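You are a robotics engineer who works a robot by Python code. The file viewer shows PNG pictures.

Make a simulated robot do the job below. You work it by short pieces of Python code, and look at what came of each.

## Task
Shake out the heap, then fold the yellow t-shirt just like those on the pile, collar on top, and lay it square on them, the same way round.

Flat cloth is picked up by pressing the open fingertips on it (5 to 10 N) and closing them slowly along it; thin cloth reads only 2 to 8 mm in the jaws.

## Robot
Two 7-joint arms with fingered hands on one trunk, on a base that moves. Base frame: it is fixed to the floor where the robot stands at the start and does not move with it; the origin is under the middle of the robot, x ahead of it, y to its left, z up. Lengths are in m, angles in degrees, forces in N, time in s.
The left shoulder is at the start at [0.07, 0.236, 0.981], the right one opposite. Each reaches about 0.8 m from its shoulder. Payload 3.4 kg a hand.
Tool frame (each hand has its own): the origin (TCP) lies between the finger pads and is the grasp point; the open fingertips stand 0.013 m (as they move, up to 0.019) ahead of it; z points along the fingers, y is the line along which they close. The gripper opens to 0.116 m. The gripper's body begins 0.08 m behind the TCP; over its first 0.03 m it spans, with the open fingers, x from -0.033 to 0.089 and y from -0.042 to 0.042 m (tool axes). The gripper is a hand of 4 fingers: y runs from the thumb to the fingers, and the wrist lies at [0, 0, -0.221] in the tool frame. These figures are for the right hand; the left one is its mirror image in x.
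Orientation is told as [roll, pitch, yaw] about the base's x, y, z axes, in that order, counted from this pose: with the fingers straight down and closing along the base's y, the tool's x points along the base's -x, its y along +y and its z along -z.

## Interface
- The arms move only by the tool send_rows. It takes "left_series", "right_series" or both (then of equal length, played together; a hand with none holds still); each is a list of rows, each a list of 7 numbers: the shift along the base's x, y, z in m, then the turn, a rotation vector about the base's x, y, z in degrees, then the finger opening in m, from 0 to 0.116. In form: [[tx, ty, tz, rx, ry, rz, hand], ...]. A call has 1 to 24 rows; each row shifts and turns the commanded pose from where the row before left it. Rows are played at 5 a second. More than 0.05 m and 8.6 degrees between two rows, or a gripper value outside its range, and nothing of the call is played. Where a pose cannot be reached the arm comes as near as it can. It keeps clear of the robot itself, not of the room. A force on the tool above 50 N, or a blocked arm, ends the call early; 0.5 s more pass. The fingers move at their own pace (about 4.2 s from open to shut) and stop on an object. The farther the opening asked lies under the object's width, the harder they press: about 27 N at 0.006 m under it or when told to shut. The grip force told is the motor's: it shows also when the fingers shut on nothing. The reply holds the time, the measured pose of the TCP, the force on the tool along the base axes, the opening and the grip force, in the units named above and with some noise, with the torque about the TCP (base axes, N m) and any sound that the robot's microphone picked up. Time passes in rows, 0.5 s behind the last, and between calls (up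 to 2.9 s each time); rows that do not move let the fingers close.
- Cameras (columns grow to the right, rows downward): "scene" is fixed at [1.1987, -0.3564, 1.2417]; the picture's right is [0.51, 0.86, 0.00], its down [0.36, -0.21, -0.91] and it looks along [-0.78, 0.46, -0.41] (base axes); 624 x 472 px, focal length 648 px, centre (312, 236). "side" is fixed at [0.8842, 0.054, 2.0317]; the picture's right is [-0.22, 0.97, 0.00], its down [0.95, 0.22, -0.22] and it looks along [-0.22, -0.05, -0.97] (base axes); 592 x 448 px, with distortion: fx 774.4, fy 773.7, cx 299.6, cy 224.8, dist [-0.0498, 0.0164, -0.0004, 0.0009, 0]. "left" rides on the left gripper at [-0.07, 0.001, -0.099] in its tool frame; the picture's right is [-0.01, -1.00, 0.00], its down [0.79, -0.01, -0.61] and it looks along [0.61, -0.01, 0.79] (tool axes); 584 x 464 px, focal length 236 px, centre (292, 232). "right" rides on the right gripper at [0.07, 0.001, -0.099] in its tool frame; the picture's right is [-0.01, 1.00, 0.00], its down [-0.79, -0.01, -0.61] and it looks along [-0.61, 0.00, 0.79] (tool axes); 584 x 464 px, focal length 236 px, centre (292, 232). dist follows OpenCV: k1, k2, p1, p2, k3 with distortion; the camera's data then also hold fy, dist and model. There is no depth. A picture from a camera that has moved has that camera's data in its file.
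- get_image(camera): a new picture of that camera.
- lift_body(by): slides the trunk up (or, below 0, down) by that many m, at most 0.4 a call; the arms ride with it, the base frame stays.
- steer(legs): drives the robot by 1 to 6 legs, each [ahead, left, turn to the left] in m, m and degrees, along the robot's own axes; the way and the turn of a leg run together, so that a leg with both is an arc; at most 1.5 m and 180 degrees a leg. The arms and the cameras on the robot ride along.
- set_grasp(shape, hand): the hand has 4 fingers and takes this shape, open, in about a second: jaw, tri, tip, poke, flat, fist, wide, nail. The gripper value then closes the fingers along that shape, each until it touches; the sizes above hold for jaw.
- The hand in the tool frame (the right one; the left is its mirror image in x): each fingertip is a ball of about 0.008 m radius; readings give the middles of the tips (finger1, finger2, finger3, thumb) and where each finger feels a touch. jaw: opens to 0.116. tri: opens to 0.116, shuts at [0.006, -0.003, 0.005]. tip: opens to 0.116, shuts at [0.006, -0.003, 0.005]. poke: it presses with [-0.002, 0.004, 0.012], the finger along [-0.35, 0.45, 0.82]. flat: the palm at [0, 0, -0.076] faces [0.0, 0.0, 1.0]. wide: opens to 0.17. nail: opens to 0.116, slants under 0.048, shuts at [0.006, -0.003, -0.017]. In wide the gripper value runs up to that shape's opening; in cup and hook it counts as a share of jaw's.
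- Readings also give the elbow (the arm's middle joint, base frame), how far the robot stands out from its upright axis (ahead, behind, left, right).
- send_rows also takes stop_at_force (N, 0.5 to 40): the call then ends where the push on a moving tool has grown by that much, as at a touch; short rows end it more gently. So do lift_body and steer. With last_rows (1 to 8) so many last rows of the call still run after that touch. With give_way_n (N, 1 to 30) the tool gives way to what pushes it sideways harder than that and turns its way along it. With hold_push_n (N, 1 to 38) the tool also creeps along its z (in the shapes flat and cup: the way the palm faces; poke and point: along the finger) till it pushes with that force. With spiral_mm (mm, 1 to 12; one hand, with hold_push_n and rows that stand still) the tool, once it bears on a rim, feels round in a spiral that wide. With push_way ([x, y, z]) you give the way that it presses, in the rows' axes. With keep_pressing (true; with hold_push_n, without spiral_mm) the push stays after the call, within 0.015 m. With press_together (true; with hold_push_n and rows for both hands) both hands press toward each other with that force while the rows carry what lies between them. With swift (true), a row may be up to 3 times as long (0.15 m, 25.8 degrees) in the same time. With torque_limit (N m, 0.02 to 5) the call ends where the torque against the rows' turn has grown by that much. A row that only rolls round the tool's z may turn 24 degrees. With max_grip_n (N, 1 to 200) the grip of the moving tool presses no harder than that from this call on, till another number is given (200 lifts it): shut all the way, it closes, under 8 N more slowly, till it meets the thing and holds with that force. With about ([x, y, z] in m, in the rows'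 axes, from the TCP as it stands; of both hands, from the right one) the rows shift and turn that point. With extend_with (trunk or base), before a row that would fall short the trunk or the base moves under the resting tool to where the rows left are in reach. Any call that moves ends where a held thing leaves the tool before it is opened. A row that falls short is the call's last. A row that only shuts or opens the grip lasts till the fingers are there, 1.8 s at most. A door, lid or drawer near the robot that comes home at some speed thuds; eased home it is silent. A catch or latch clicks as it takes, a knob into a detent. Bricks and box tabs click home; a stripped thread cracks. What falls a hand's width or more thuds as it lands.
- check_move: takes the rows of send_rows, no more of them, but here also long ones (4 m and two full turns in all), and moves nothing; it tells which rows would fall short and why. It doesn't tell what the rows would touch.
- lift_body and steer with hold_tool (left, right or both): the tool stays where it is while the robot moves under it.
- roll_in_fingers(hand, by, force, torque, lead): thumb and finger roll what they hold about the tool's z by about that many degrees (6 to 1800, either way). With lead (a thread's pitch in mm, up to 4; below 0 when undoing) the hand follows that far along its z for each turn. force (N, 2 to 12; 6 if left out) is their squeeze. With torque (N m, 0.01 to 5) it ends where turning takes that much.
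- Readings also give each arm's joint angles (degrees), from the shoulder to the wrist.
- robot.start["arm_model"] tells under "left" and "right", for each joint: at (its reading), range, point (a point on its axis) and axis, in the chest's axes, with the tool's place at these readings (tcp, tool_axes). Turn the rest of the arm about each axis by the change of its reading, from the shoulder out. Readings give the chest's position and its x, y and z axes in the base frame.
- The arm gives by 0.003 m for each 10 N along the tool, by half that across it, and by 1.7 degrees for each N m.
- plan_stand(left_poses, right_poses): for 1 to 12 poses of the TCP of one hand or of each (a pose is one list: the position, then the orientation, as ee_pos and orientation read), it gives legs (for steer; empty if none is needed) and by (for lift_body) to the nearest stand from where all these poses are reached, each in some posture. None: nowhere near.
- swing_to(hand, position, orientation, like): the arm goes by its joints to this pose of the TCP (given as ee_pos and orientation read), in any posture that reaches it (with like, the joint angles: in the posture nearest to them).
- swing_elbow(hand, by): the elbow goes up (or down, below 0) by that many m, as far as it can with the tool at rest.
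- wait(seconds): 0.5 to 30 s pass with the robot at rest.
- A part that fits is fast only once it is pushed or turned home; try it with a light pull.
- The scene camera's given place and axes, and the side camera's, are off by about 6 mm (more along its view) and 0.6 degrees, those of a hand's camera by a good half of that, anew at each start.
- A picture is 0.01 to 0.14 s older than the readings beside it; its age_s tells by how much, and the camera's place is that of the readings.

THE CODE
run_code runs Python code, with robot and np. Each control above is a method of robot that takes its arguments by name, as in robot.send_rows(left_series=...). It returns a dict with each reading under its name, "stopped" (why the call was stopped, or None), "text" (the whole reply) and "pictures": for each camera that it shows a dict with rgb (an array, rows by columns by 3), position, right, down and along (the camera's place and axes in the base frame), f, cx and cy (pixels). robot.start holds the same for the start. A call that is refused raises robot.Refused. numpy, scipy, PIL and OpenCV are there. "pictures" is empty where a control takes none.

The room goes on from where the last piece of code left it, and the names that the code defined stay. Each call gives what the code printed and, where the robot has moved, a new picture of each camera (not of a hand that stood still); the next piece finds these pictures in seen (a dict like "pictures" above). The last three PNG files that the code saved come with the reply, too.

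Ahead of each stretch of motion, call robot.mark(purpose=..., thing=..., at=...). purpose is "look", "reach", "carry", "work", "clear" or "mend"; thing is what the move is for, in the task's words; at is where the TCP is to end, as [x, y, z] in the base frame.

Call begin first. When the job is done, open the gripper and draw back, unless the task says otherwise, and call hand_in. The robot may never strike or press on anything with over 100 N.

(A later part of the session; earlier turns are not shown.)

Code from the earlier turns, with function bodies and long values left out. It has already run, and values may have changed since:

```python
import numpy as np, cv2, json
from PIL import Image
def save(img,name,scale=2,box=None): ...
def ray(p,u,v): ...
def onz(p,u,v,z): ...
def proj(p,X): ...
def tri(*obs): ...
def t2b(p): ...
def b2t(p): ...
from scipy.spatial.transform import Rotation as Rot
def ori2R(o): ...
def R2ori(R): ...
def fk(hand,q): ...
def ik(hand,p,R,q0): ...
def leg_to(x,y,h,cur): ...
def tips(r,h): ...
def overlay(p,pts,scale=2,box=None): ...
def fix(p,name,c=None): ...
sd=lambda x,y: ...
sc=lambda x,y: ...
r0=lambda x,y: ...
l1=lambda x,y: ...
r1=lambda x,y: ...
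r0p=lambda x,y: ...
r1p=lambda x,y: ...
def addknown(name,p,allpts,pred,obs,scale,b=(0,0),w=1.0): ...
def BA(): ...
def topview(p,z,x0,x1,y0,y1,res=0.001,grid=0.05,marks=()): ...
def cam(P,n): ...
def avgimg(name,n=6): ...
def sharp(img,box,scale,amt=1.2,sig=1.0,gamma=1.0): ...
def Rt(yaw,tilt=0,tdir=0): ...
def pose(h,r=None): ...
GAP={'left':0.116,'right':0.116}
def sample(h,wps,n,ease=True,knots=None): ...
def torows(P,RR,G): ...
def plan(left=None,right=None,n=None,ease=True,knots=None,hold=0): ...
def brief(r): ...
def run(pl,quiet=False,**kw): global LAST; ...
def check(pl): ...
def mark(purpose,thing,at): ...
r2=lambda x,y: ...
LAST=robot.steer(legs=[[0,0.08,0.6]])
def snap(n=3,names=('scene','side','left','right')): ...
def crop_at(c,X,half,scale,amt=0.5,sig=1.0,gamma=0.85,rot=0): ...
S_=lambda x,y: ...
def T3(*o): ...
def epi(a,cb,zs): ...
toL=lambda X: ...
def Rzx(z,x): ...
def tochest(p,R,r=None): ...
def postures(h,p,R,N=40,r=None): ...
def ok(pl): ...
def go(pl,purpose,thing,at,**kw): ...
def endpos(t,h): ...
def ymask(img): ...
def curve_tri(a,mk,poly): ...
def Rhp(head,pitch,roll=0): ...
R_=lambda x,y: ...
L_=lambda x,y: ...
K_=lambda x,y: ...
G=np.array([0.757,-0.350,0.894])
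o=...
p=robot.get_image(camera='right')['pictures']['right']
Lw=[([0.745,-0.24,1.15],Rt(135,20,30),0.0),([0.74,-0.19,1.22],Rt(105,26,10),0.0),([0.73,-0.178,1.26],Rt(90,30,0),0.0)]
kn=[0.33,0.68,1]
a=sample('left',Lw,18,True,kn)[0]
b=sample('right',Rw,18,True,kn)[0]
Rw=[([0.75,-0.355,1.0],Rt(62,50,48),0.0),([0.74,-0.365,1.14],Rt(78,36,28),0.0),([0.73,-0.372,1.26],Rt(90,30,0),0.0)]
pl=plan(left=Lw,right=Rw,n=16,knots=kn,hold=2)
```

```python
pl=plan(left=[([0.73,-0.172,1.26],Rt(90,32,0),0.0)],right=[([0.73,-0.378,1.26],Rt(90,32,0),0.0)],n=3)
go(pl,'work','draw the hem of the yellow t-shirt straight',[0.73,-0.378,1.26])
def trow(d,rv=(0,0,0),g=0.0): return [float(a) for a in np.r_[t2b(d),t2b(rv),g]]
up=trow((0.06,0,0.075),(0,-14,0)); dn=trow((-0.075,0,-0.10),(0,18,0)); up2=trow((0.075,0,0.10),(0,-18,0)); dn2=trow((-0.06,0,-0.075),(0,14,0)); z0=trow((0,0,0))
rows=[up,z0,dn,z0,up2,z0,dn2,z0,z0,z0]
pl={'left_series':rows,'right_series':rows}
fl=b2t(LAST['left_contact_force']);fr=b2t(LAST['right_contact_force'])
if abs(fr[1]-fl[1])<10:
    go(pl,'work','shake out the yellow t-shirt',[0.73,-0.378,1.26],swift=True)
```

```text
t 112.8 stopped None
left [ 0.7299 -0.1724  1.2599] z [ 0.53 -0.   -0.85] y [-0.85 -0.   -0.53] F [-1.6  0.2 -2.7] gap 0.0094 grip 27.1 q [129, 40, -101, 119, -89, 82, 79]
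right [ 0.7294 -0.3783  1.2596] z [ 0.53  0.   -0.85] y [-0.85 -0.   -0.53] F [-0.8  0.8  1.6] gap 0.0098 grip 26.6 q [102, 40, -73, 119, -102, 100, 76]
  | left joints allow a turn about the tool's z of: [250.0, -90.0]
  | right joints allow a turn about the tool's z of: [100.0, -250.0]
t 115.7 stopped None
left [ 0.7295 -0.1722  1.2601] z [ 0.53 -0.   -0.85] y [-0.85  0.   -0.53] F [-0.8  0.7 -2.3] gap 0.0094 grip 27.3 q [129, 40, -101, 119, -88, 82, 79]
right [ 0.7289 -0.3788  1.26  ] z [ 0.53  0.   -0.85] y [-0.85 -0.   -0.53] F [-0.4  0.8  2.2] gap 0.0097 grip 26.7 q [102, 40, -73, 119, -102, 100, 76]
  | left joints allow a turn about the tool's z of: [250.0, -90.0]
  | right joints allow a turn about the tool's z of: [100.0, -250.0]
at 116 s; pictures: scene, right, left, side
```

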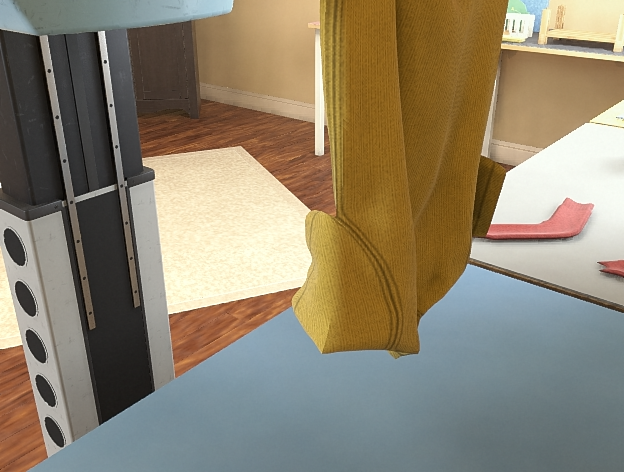

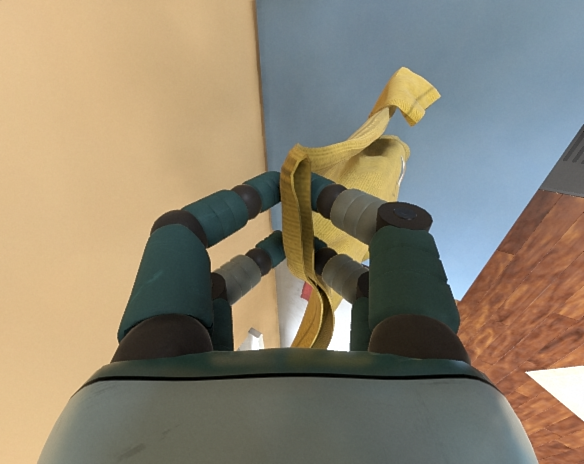

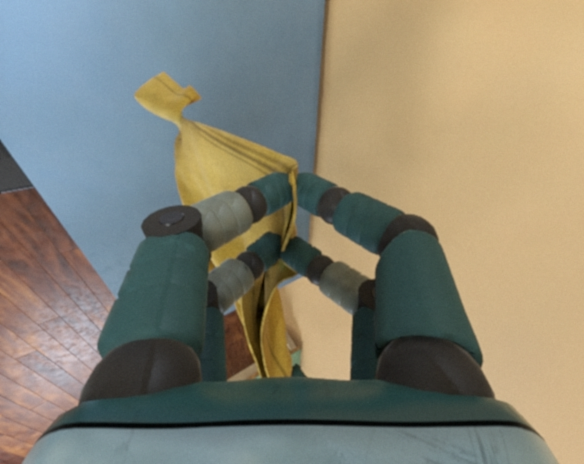

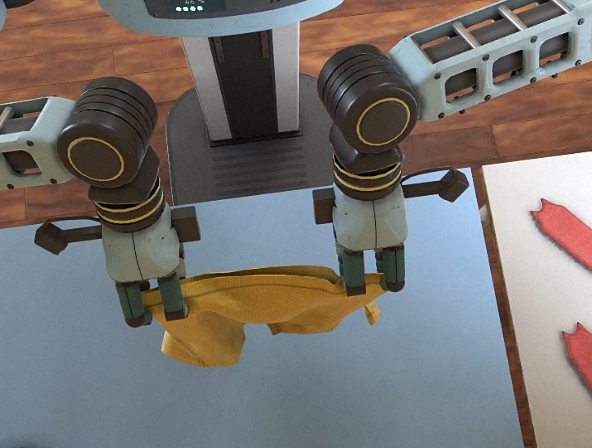

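```python
for i in range(6): robot.get_image(camera='right')
C=snap(2)
Image.fromarray(sharp(C['side']['rgb'],(100,230,420,400),4,0.3,gamma=0.85)).save('a.png')
Image.fromarray(sharp(C['right']['rgb'],(250,30,470,350),3.5,0.3)).save('b.png')
Image.fromarray(sharp(C['left']['rgb'],(120,50,330,380),3.5,1.5,1.3)).save('c.png')
```

```text
at 124 s; pictures: a.png, b.png, c.png
```

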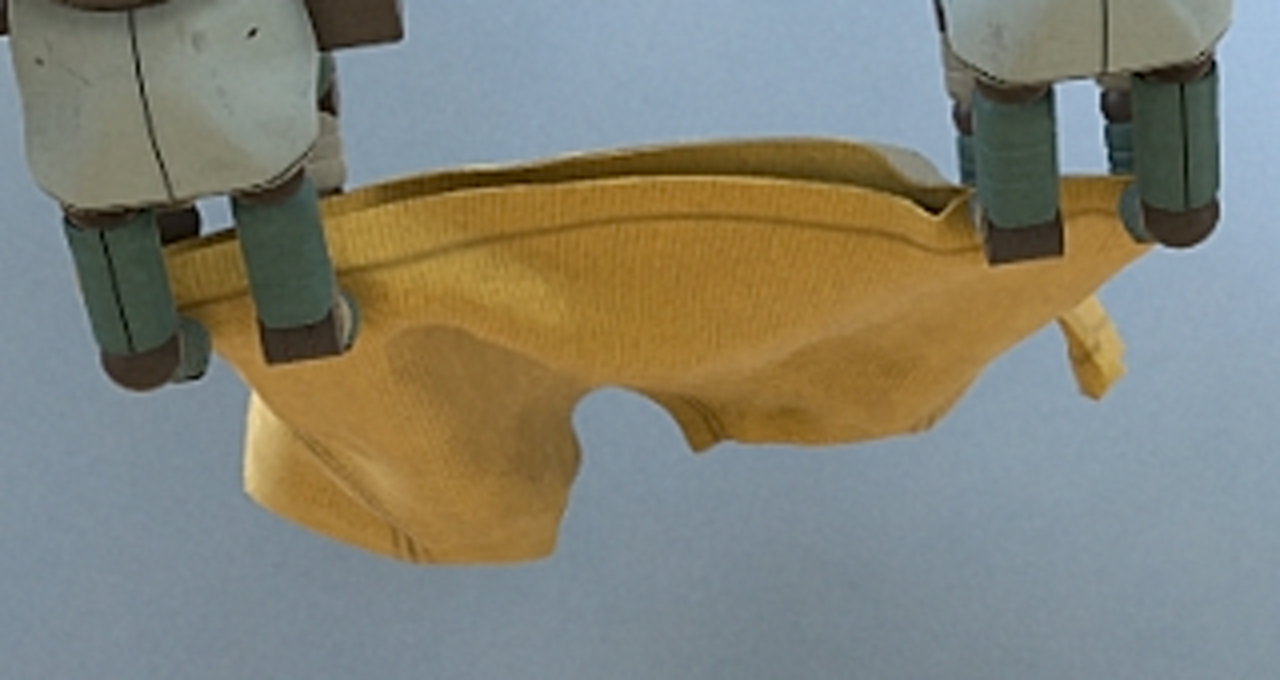

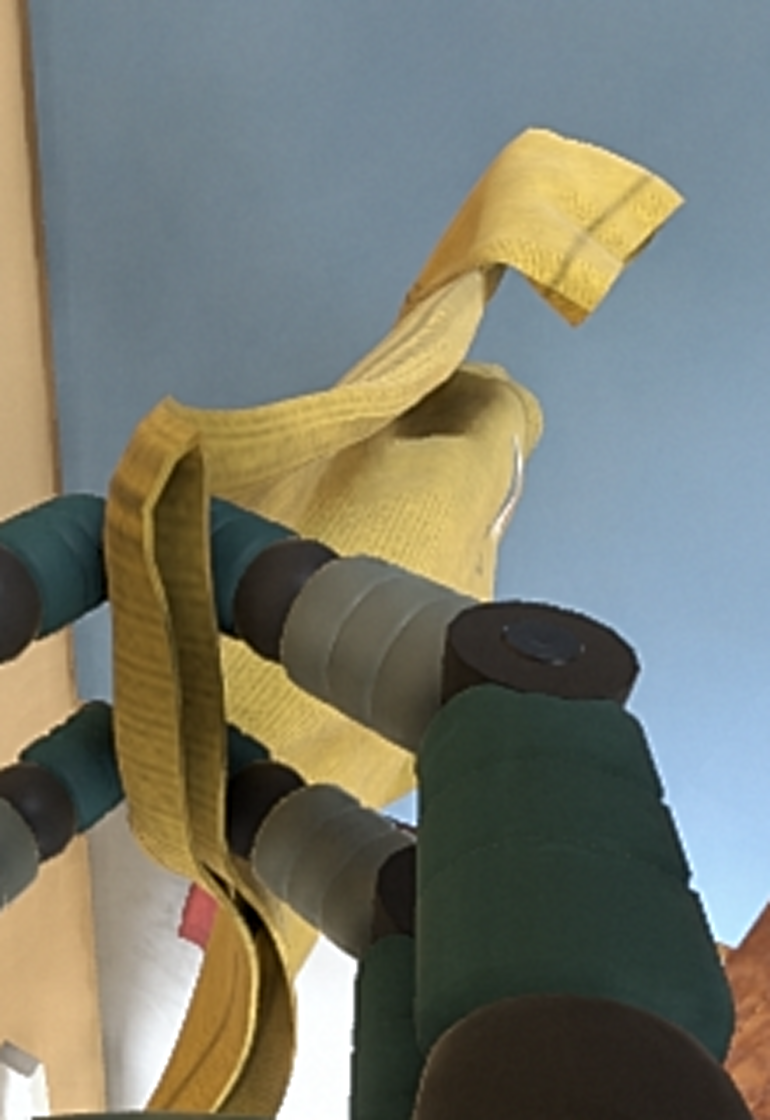

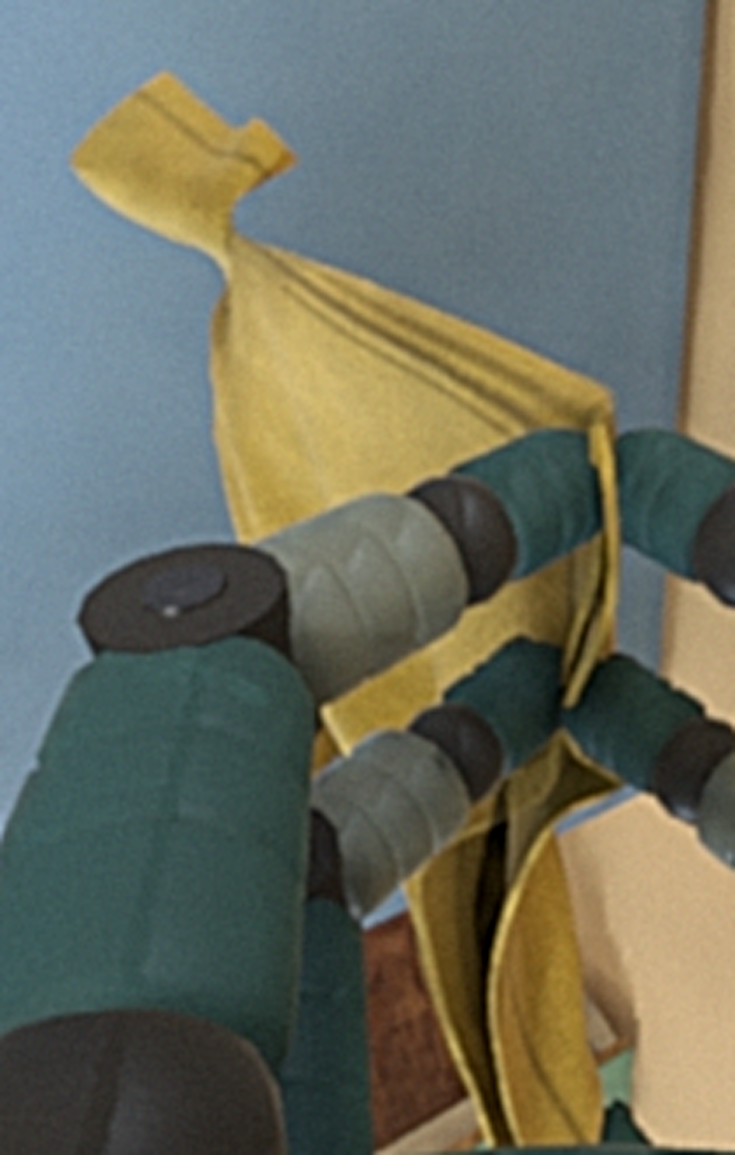

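```python
Image.fromarray(sharp(C['scene']['rgb'],(260,100,520,400),3,0.3,gamma=0.85)).save('a.png')
VC=-0.275
def both(wps,half):
    hs=half if hasattr(half,'__len__') else [half]*len(wps)
    return ([([u,VC+h,z],Rt(90,t,0),0.0) for (u,z,t),h in zip(wps,hs)],[([u,VC-h,z],Rt(90,t,0),0.0) for (u,z,t),h in zip(wps,hs)])
for tl in (45,40,35,30):
    wps=[(0.86,1.25,38),(0.965,1.185,45),(0.91,1.10,45),(0.76,0.96,tl),(0.62,0.84,tl),(0.535,0.803,tl)]
    Lw,Rw=both(wps,[0.107,0.108,0.108,0.108,0.108,0.108])
    pl=plan(left=Lw,right=Rw,n=24,ease=False,knots=[0.15,0.30,0.42,0.64,0.86,1.0])
    print(tl,len(pl['left_series']),robot.check_move(**{k:v[:24] for k,v in pl.items()})['text'])
```

```text
45 24 left hand would fall short: row 19, 20, 21, 22, 23, 24 (row 19: joint 3, 5 at its end (1 is at the shoulder); short by 0.013 m and 1.0 degrees; another posture of the arm reaches the last pose; with extend_with the robot looks for a place from which the rows are in reach)
right hand would fall short: row 19, 20, 21, 22, 23, 24 (row 19: joint 3, 5 at its end (1 is at the shoulder); short by 0.024 m and 0.0 degrees; another posture of the arm reaches the last pose; with extend_with the robot looks for a place from which the rows are in reach)
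left fingertips at the last pose, as now bent (base frame): [[0.551, 0.05, 0.798], [0.562, 0.014, 0.793], [0.567, 0.015, 0.805], [0.558, 0.052, 0.806]]
right fingertips at the last pose, as now bent (base frame): [[0.64, -0.187, 0.796], [0.626, -0.152, 0.796], [0.635, -0.148, 0.806], [0.65, -0.184, 0.807]]
40 24 left hand would fall short: row 21, 22, 23, 24 (row 21: joint 3, 5 at its end (1 is at the shoulder); short by 0.031 m and 1.0 degrees; another posture of the arm reaches the last pose; with extend_with the robot looks for a place from which the rows are in reach)
right hand would fall short: row 20, 21, 22, 23, 24 (row 20: joint 3, 5 at its end (1 is at the shoulder); short by 0.012 m and 0.0 degrees; another posture of the arm reaches the last pose; with extend_with the robot looks for a place from which the rows are in reach)
left fingertips at the last pose, as now bent (base frame): [[0.551, 0.05, 0.798], [0.562, 0.013, 0.793], [0.567, 0.015, 0.805], [0.559, 0.053, 0.806]]
right fingertips at the last pose, as now bent (base frame): [[0.639, -0.187, 0.797], [0.626, -0.152, 0.797], [0.635, -0.148, 0.805], [0.65, -0.183, 0.806]]
35 24 left hand would fall short: row 22, 23, 24 (row 22: joint 3, 5 at its end (1 is at the shoulder); short by 0.011 m and 1.0 degrees; another posture of the arm reaches the last pose; with extend_with the robot looks for a place from which the rows are in reach)
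right hand would fall short: row 22, 23, 24 (row 22: joint 3, 5 at its end (1 is at the shoulder); short by 0.02 m and 1.0 degrees; another posture of the arm reaches the last pose; with extend_with the robot looks for a place from which the rows are in reach)
left fingertips at the last pose, as now bent (base frame): [[0.55, 0.05, 0.798], [0.561, 0.013, 0.794], [0.567, 0.016, 0.805], [0.559, 0.053, 0.805]]
right fingertips at the last pose, as now bent (base frame): [[0.639, -0.188, 0.797], [0.625, -0.152, 0.797], [0.635, -0.148, 0.805], [0.65, -0.183, 0.806]]
30 24 left hand would fall short: row 24 (row 24: joint 3, 5 at its end (1 is at the shoulder); short by 0.018 m and 0.0 degrees; another posture of the arm reaches the last pose; with extend_with the robot looks for a place from which the rows are in reach)
right hand would fall short: row 24 (row 24: joint 3, 5 at its end (1 is at the shoulder); short by 0.027 m and 0.0 degrees; another posture of the arm reaches the last pose; with extend_with the robot looks for a place from which the rows are in reach)
left fingertips at the last pose, as now bent (base frame): [[0.55, 0.05, 0.799], [0.56, 0.013, 0.794], [0.567, 0.016, 0.805], [0.559, 0.053, 0.806]]
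right fingertips at the last pose, as now bent (base frame): [[0.638, -0.188, 0.798], [0.625, -0.152, 0.798], [0.636, -0.148, 0.804], [0.65, -0.183, 0.805]]
at 128 s; pictures: scene, side, a.png
```

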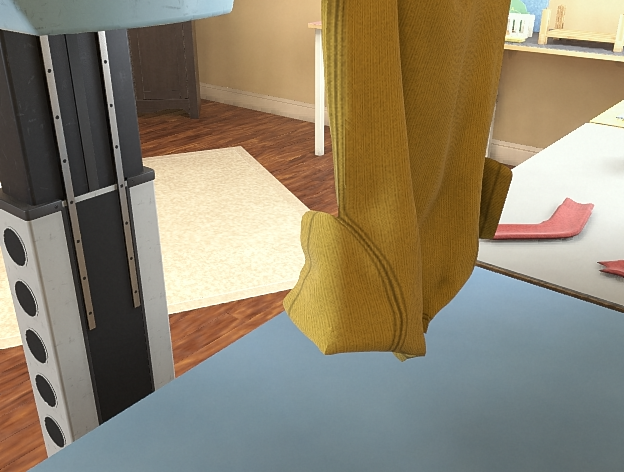

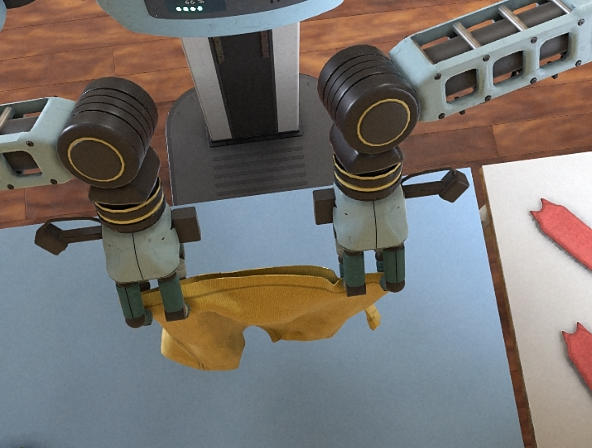

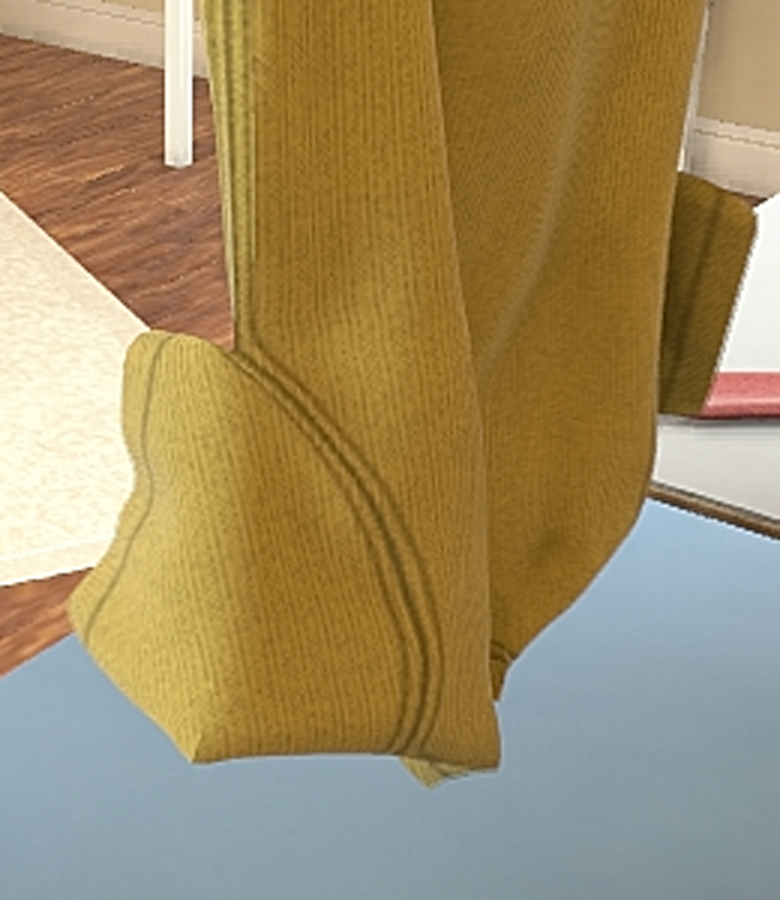

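```python
for tl in (26,22,18):
    wps=[(0.86,1.25,38),(0.965,1.185,45),(0.915,1.10,45),(0.76,0.955,36),(0.63,0.835,tl+3),(0.535,0.803,tl)]
    Lw,Rw=both(wps,[0.107,0.108,0.108,0.108,0.108,0.108])
    pl=plan(left=Lw,right=Rw,n=24,ease=False,knots=[0.15,0.30,0.42,0.64,0.85,1.0])
    o,t=ok(pl); print(tl,len(pl['left_series']),t[:100])
    if o: break
if o:
    go(pl,'work','lay the yellow t-shirt out flat',[0.535,VC-0.108,0.803])
```

```text
26 24 every row is in reach
t 137.9 stopped None
left [ 0.5349 -0.1665  0.8027] z [ 0.44  0.   -0.9 ] y [-0.9  -0.   -0.44] F [-0.8 -0.1 -1.9] gap 0.0089 grip 26.9 q [72, 15, -145, 119, -164, 74, 141]
right [ 0.5353 -0.383   0.8036] z [ 0.43 -0.   -0.9 ] y [-0.9   0.   -0.43] F [-0.3  0.7  1.3] gap 0.0097 grip 27.1 q [74, 15, -147, 120, -164, 73, 142]
  | left joints allow a turn about the tool's z of: [310.0, -30.0]
  | right joints allow a turn about the tool's z of: [30.0, -310.0]
at 138 s; pictures: scene, right, left, side
```

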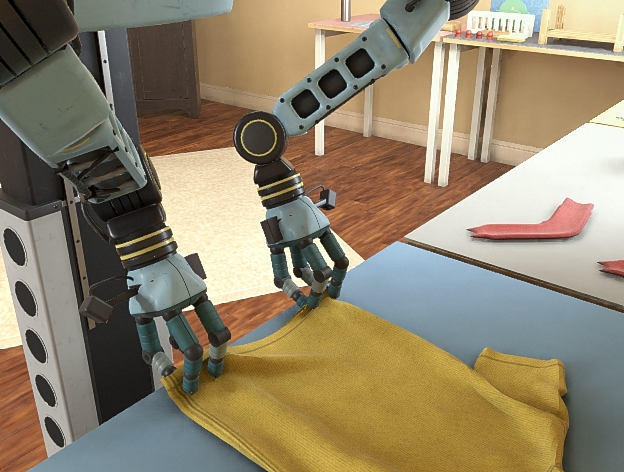

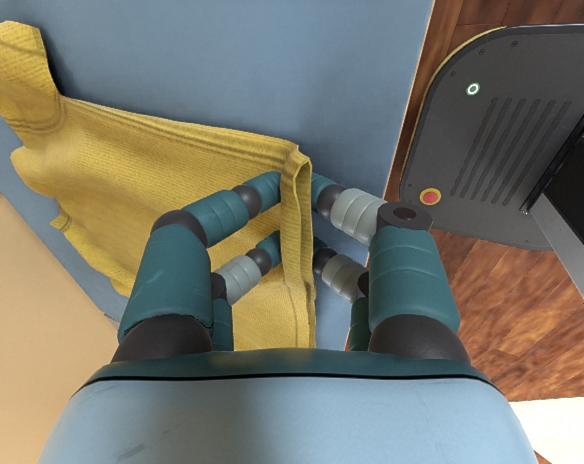

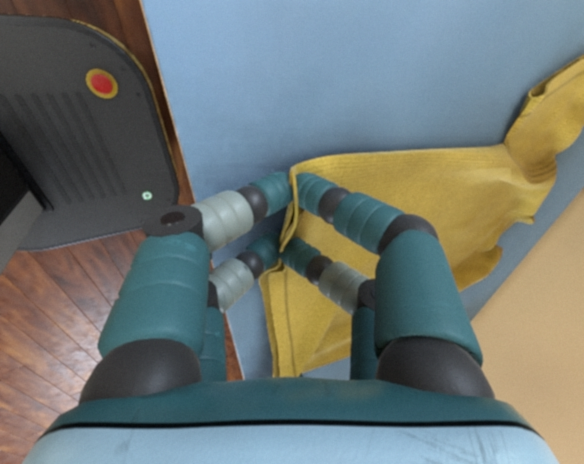

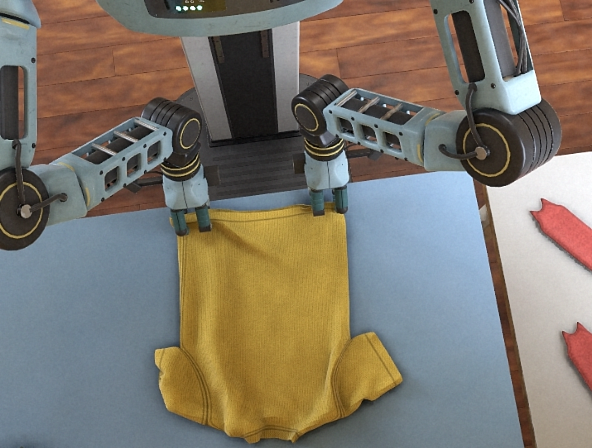

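```python
C=snap(2)
Image.fromarray(topview(C['side'],0.786,0.47,0.95,-0.55,-0.0,0.0005)).save('a.png')
Image.fromarray(topview(C['right'],0.786,0.47,0.95,-0.55,-0.0,0.0005)).save('b.png')
```

```text
at 144 s; pictures: a.png, b.png
```

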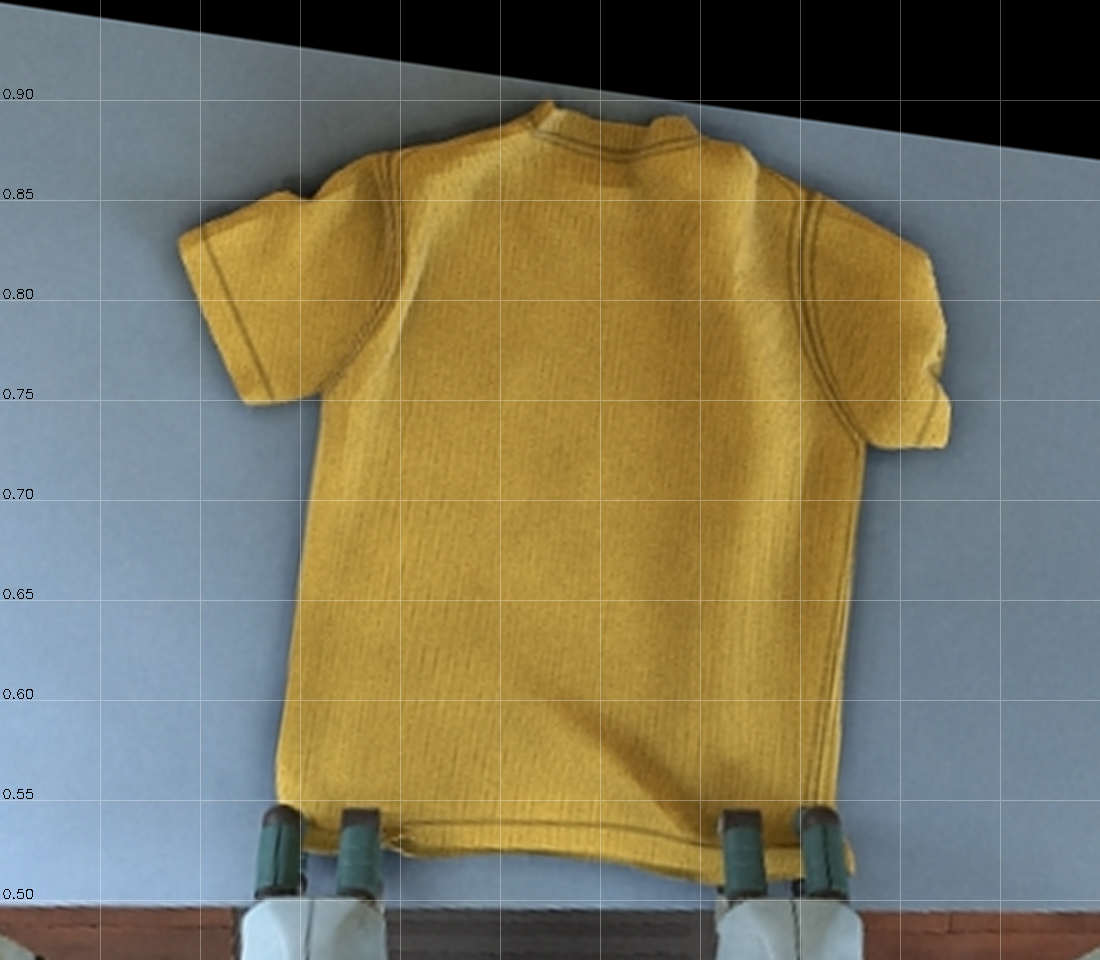

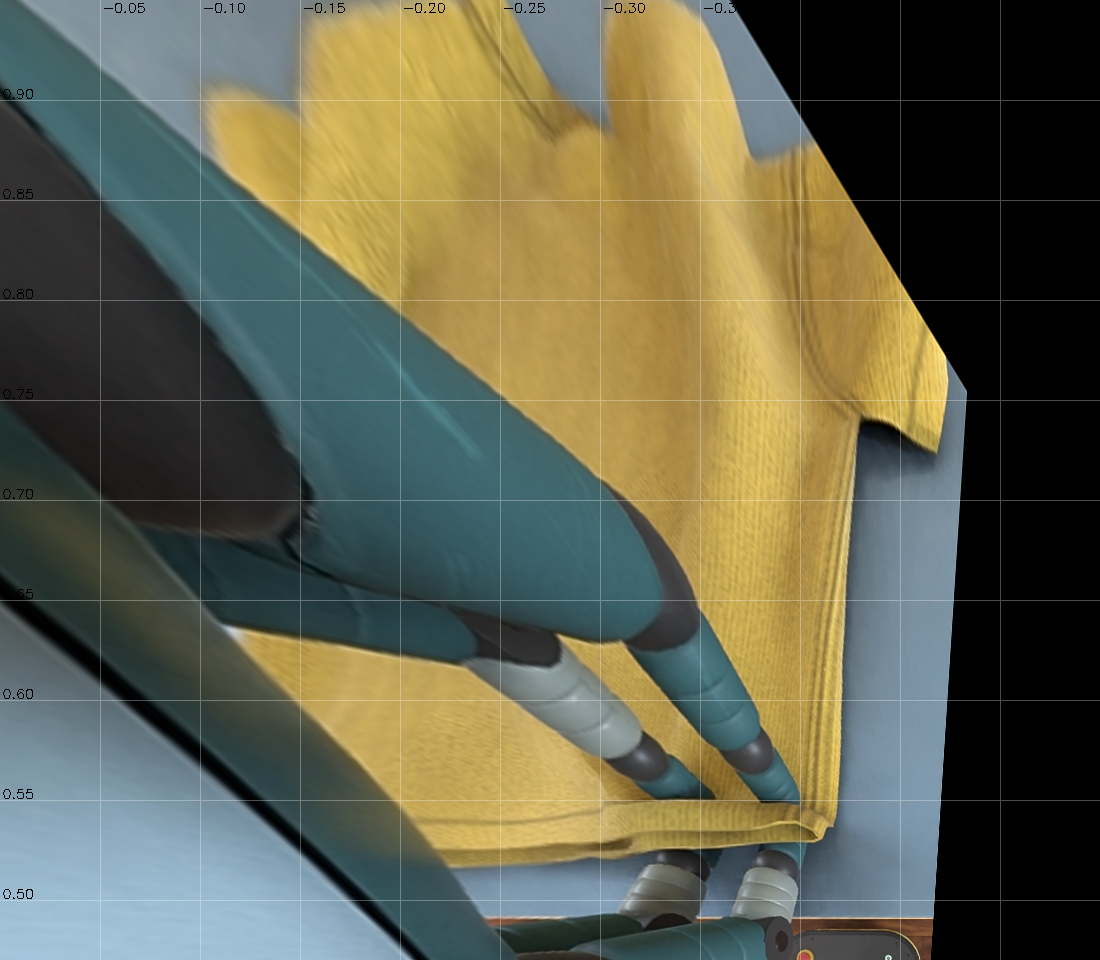

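```python
pL,RL=pose('left'); pR,RR_=pose('right')
Lw=[(pL+[0,0,0.001],RL,0.02),(pL+[-0.018,0,0.006],Rt(90,22,0),0.024),([0.525,-0.155,0.85],Rt(82,12,0),0.03),([0.66,-0.13,0.885],Rt(45),0.036),([0.76,-0.128,0.875],Rt(22),0.036)]
Rw=[(pR,RR_,0.0),(pR,Rt(90,22,0),0.0),(pR,Rt(90,16,0),0.0),(pR,Rt(90,8,0),0.0),(pR,Rt(90,3,0),0.0)]
pl=plan(left=Lw,right=Rw,n=20,ease=False,knots=[0.2,0.33,0.48,0.78,1.0])
go(pl,'reach','left sleeve of the yellow t-shirt',[0.76,-0.128,0.875])
```

```text
t 152.6 stopped None
left [ 0.7597 -0.1285  0.8754] z [ 0.  0. -1.] y [-0.37  0.93  0.  ] F [-0.4 -0.6  0.3] gap 0.0354 grip 0.2 q [84, 27, -119, 80, -90, 58, -14]
right [ 0.5349 -0.3823  0.8038] z [ 0.06  0.01 -1.  ] y [-1.    0.   -0.06] F [0.  0.3 0.2] gap 0.0098 grip 27.1 q [70, 32, -127, 116, -136, 60, 104]
  | left joints allow a turn about the tool's z of: [150.0, -180.0]
  | right joints allow a turn about the tool's z of: [110.0, -290.0]
at 153 s; pictures: scene, right, left, side
```

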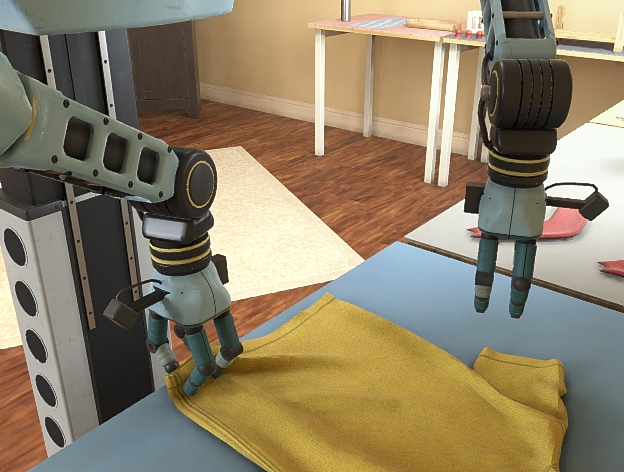

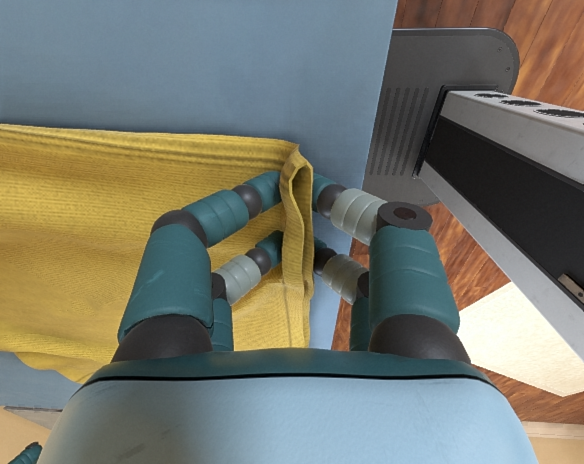

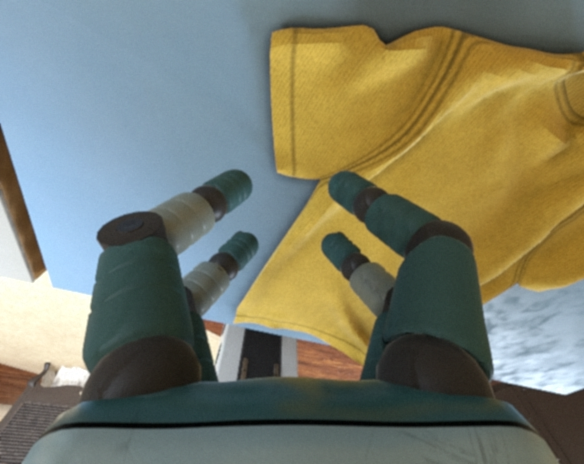

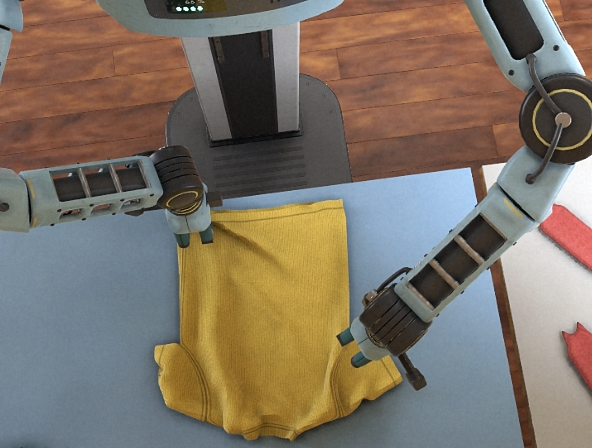

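```python
mark('reach','left sleeve of the yellow t-shirt',[0.805,-0.131,0.795])
LAST=robot.steer(legs=[[0.022,-0.115,0]],hold_tool='both'); print(LAST['stopped'],b2t(LAST['chest position']),LAST['robot x, y, heading'])
if not LAST['stopped']:
    LAST=robot.lift_body(by=-0.10,hold_tool='both'); print(LAST['stopped'],b2t(LAST['chest position']))
brief(LAST)
C=snap(3)
Image.fromarray(topview(C['side'],0.786,0.47,0.95,-0.55,-0.0,0.0005)).save('a.png')
Image.fromarray(topview(C['left'],0.786,0.65,0.92,-0.35,-0.05,0.0003,grid=0.025)).save('b.png')
```

```text
None [ 0.28627586 -0.38504849  1.2995    ] [0.3985, -0.2594, 20.6]
None [ 0.28593918 -0.38395916  1.2002    ]
t 157.9 stopped None
left [ 0.7604 -0.1253  0.8758] z [ 0. -0. -1.] y [-0.37  0.93 -0.  ] F [-0.7 -0.7  0.3] gap 0.0354 grip 0.2 q [100, 52, -121, 100, -88, 66, -23]
right [ 0.5357 -0.3798  0.8036] z [ 0.06  0.01 -1.  ] y [-1.    0.   -0.06] F [-0.  -0.1  0.4] gap 0.0098 grip 27.0 q [72, 14, -112, 120, -122, 78, 113]
at 159 s; pictures: scene, side, a.png, b.png
```

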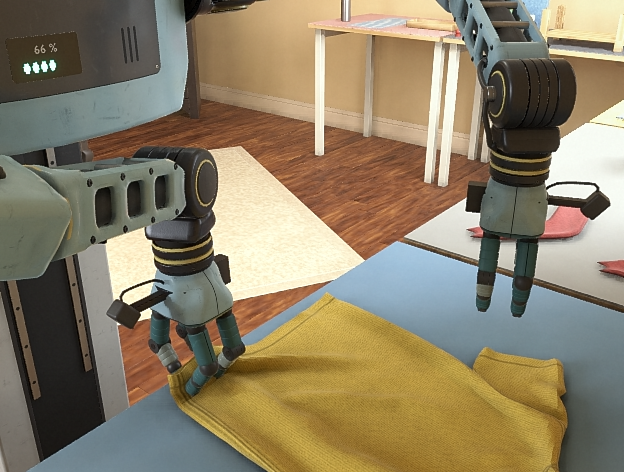

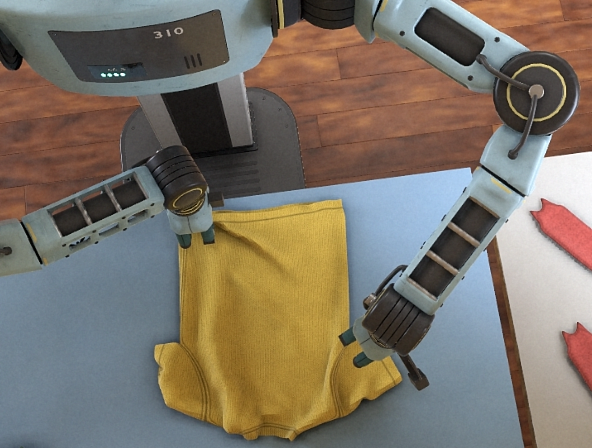

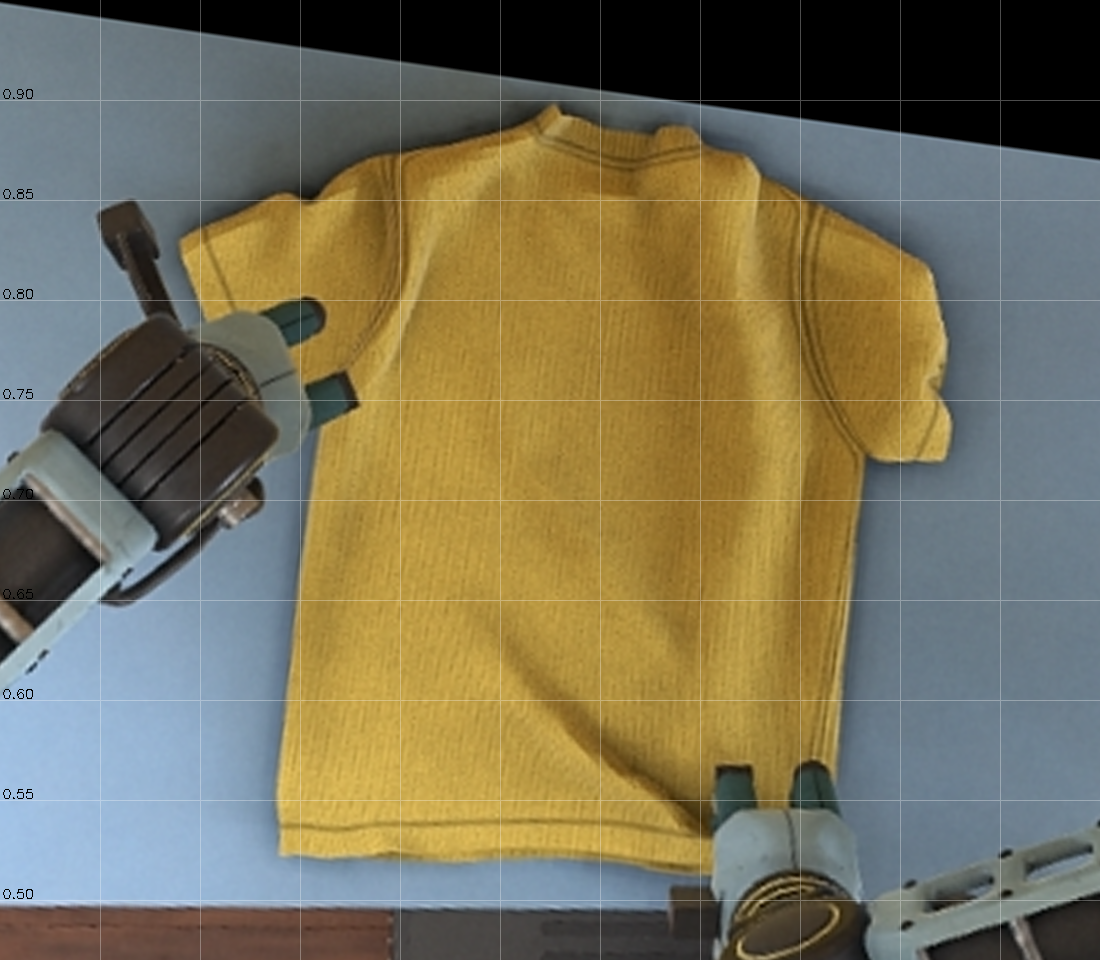

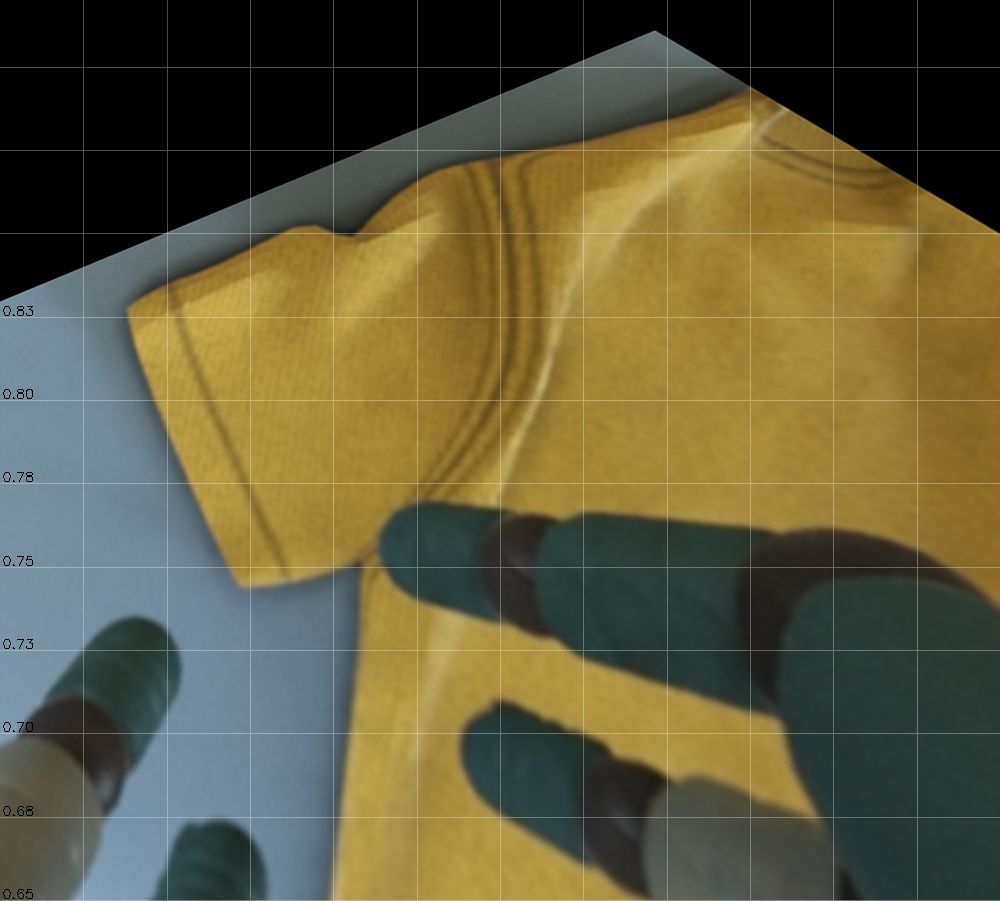

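```python
def pinch(hands,g0,push=7,nclose=10,drift=None,npress=5):
    hands=[hands] if isinstance(hands,str) else hands
    drift=drift or {}
    def mk(h,gs,k0):
        d=np.array(drift.get(h,(0,0,0)),float)/nclose
        return [trow((0,0,0),g=g0)]*k0+[trow(d,g=g) for g in gs]+[trow((0,0,0),g=0.0)]*2
    gs=list(np.linspace(g0,0,nclose+1)[1:])
    r=run({h+'_series':[trow((0,0,0),g=g0)]*npress for h in hands},quiet=True,hold_push_n=push)
    print('pressed',[(pose(h)[0].round(4).tolist(),b2t(r[h+'_contact_force']).round(1).tolist()) for h in hands],r['stopped'])
    for k in range(4):
        r=run({h+'_series':mk(h,gs,0) for h in hands},quiet=True,hold_push_n=push)
        if r['stopped'] and 'held thing' in r['stopped']:
            g=min(r[h+'_finger_gap'] for h in hands); gs=[x for x in gs if x<g-0.002]; print('resume at',g)
            if not gs: gs=[0.0]
        else: break
    brief(r)
    for h in hands: GAP[h]=0.0; print(h,r[h+'_fingertips'])
G=np.array([0.8027,-0.1316,0.796])
pl=plan(left=[([0.795,-0.131,0.835],Rt(22),0.038),(G,Rt(22),0.038)],n=7)
if go(pl,'reach','left sleeve of the yellow t-shirt',G,quiet=True):
    pinch('left',0.038,drift={'left':(0.003,-0.008,0)})
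    C=snap(2); Image.fromarray(sharp(C['left']['rgb'],(170,90,420,300),4,2.0,1.3)).save('a.png')
```

```text
pressed [([0.8029, -0.133, 0.795], [-1.3, -0.1, 6.6])] None
t 169.6 stopped None
left [ 0.8061 -0.1404  0.7927] z [ 0.  0. -1.] y [-0.37  0.93 -0.  ] F [-1.9  1.5  6.4] gap 0.0124 grip 27.2 q [86, 38, -119, 77, -86, 59, -29]
right [ 0.5351 -0.3801  0.8031] z [ 0.06  0.01 -1.  ] y [-1.    0.   -0.06] F [-0.1 -0.2  0.5] gap 0.0098 grip 26.9 q [72, 14, -112, 119, -122, 78, 113]
  | left joints allow a turn about the tool's z of: [140.0, -200.0]
left [[-0.0185, 0.0081, 0.0019], [0.019, 0.008, 0.0014], [0.0192, -0.0076, 0.002], [-0.0189, -0.0093, 0.0019]]
at 170 s; pictures: scene, left, side, a.png
```

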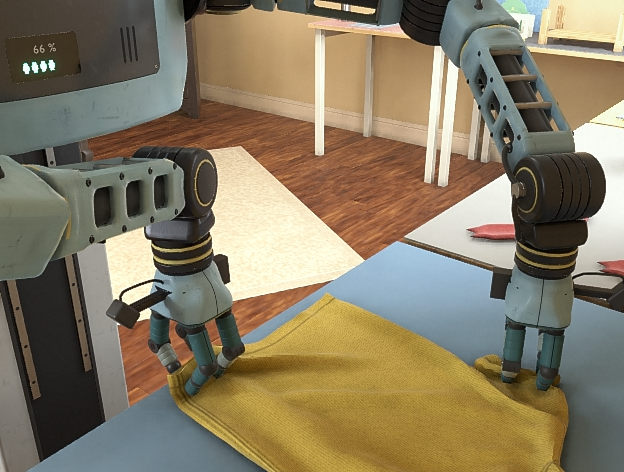

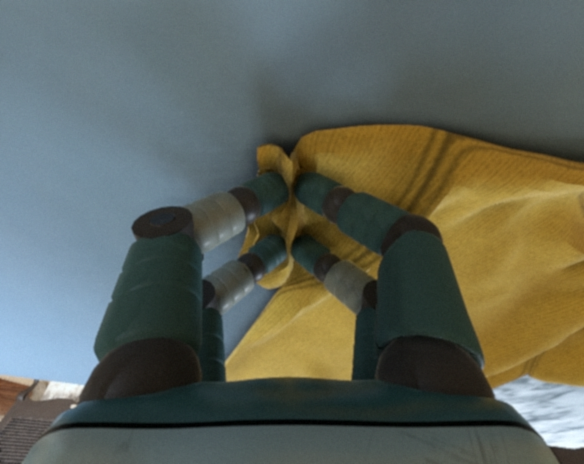

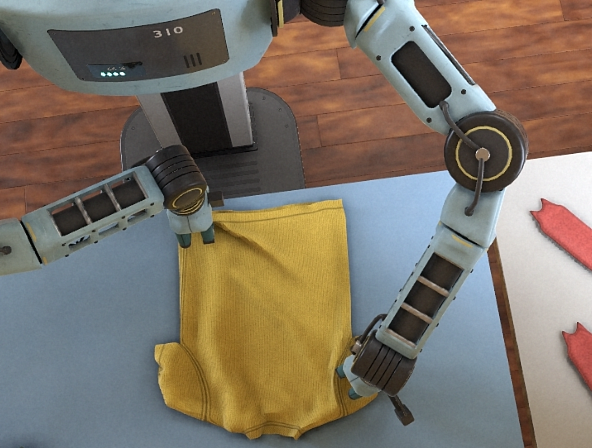

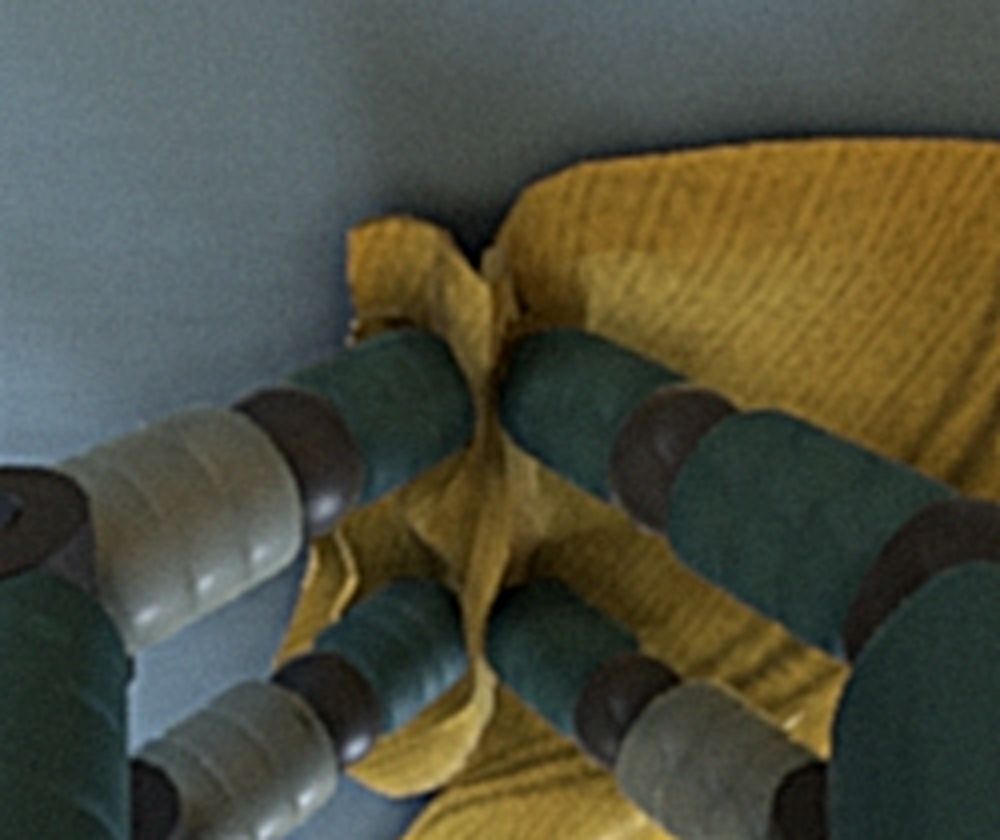

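```python
SO=np.array([0.737,-0.297]); SA=np.radians(-5)
def sh(a,b,z): return np.array([SO[0]+a*np.cos(SA)-b*np.sin(SA),SO[1]+a*np.sin(SA)+b*np.cos(SA),z])
wp=[(sh(0.055,0.157,0.815),Rt(20),0.0),(sh(0.055,0.127,0.848),Rt(9),0.0),(sh(0.055,0.085,0.860),Rt(-5),0.0),(sh(0.055,0.046,0.846),Rt(-20),0.0),(sh(0.055,0.022,0.818),Rt(-30),0.0)]
pl=plan(left=wp,n=16,hold=1)
go(pl,'work','fold the left side of the yellow t-shirt in',wp[-1][0])
C=snap(2)
Image.fromarray(topview(C['side'],0.79,0.47,0.95,-0.55,-0.0,0.0005)).save('a.png')
Image.fromarray(sharp(C['scene']['rgb'],(260,230,624,472),3,0.3,gamma=0.85)).save('b.png')
```

```text
t 173.3 stopped None
left [ 0.7933 -0.2813  0.8158] z [-0. -0. -1.] y [ 0.5   0.87 -0.  ] F [-0.6  0.   0.4] gap 0.0121 grip 27.2 q [86, 22, -114, 78, -88, 64, -64]
right [ 0.5354 -0.3803  0.803 ] z [ 0.06  0.01 -1.  ] y [-1.    0.   -0.06] F [-0.5 -0.5  1.2] gap 0.0098 grip 27.6 q [72, 14, -112, 120, -122, 78, 113]
  | left joints allow a turn about the tool's z of: [100.0, -240.0]
at 173 s; pictures: scene, left, side, a.png, b.png
```

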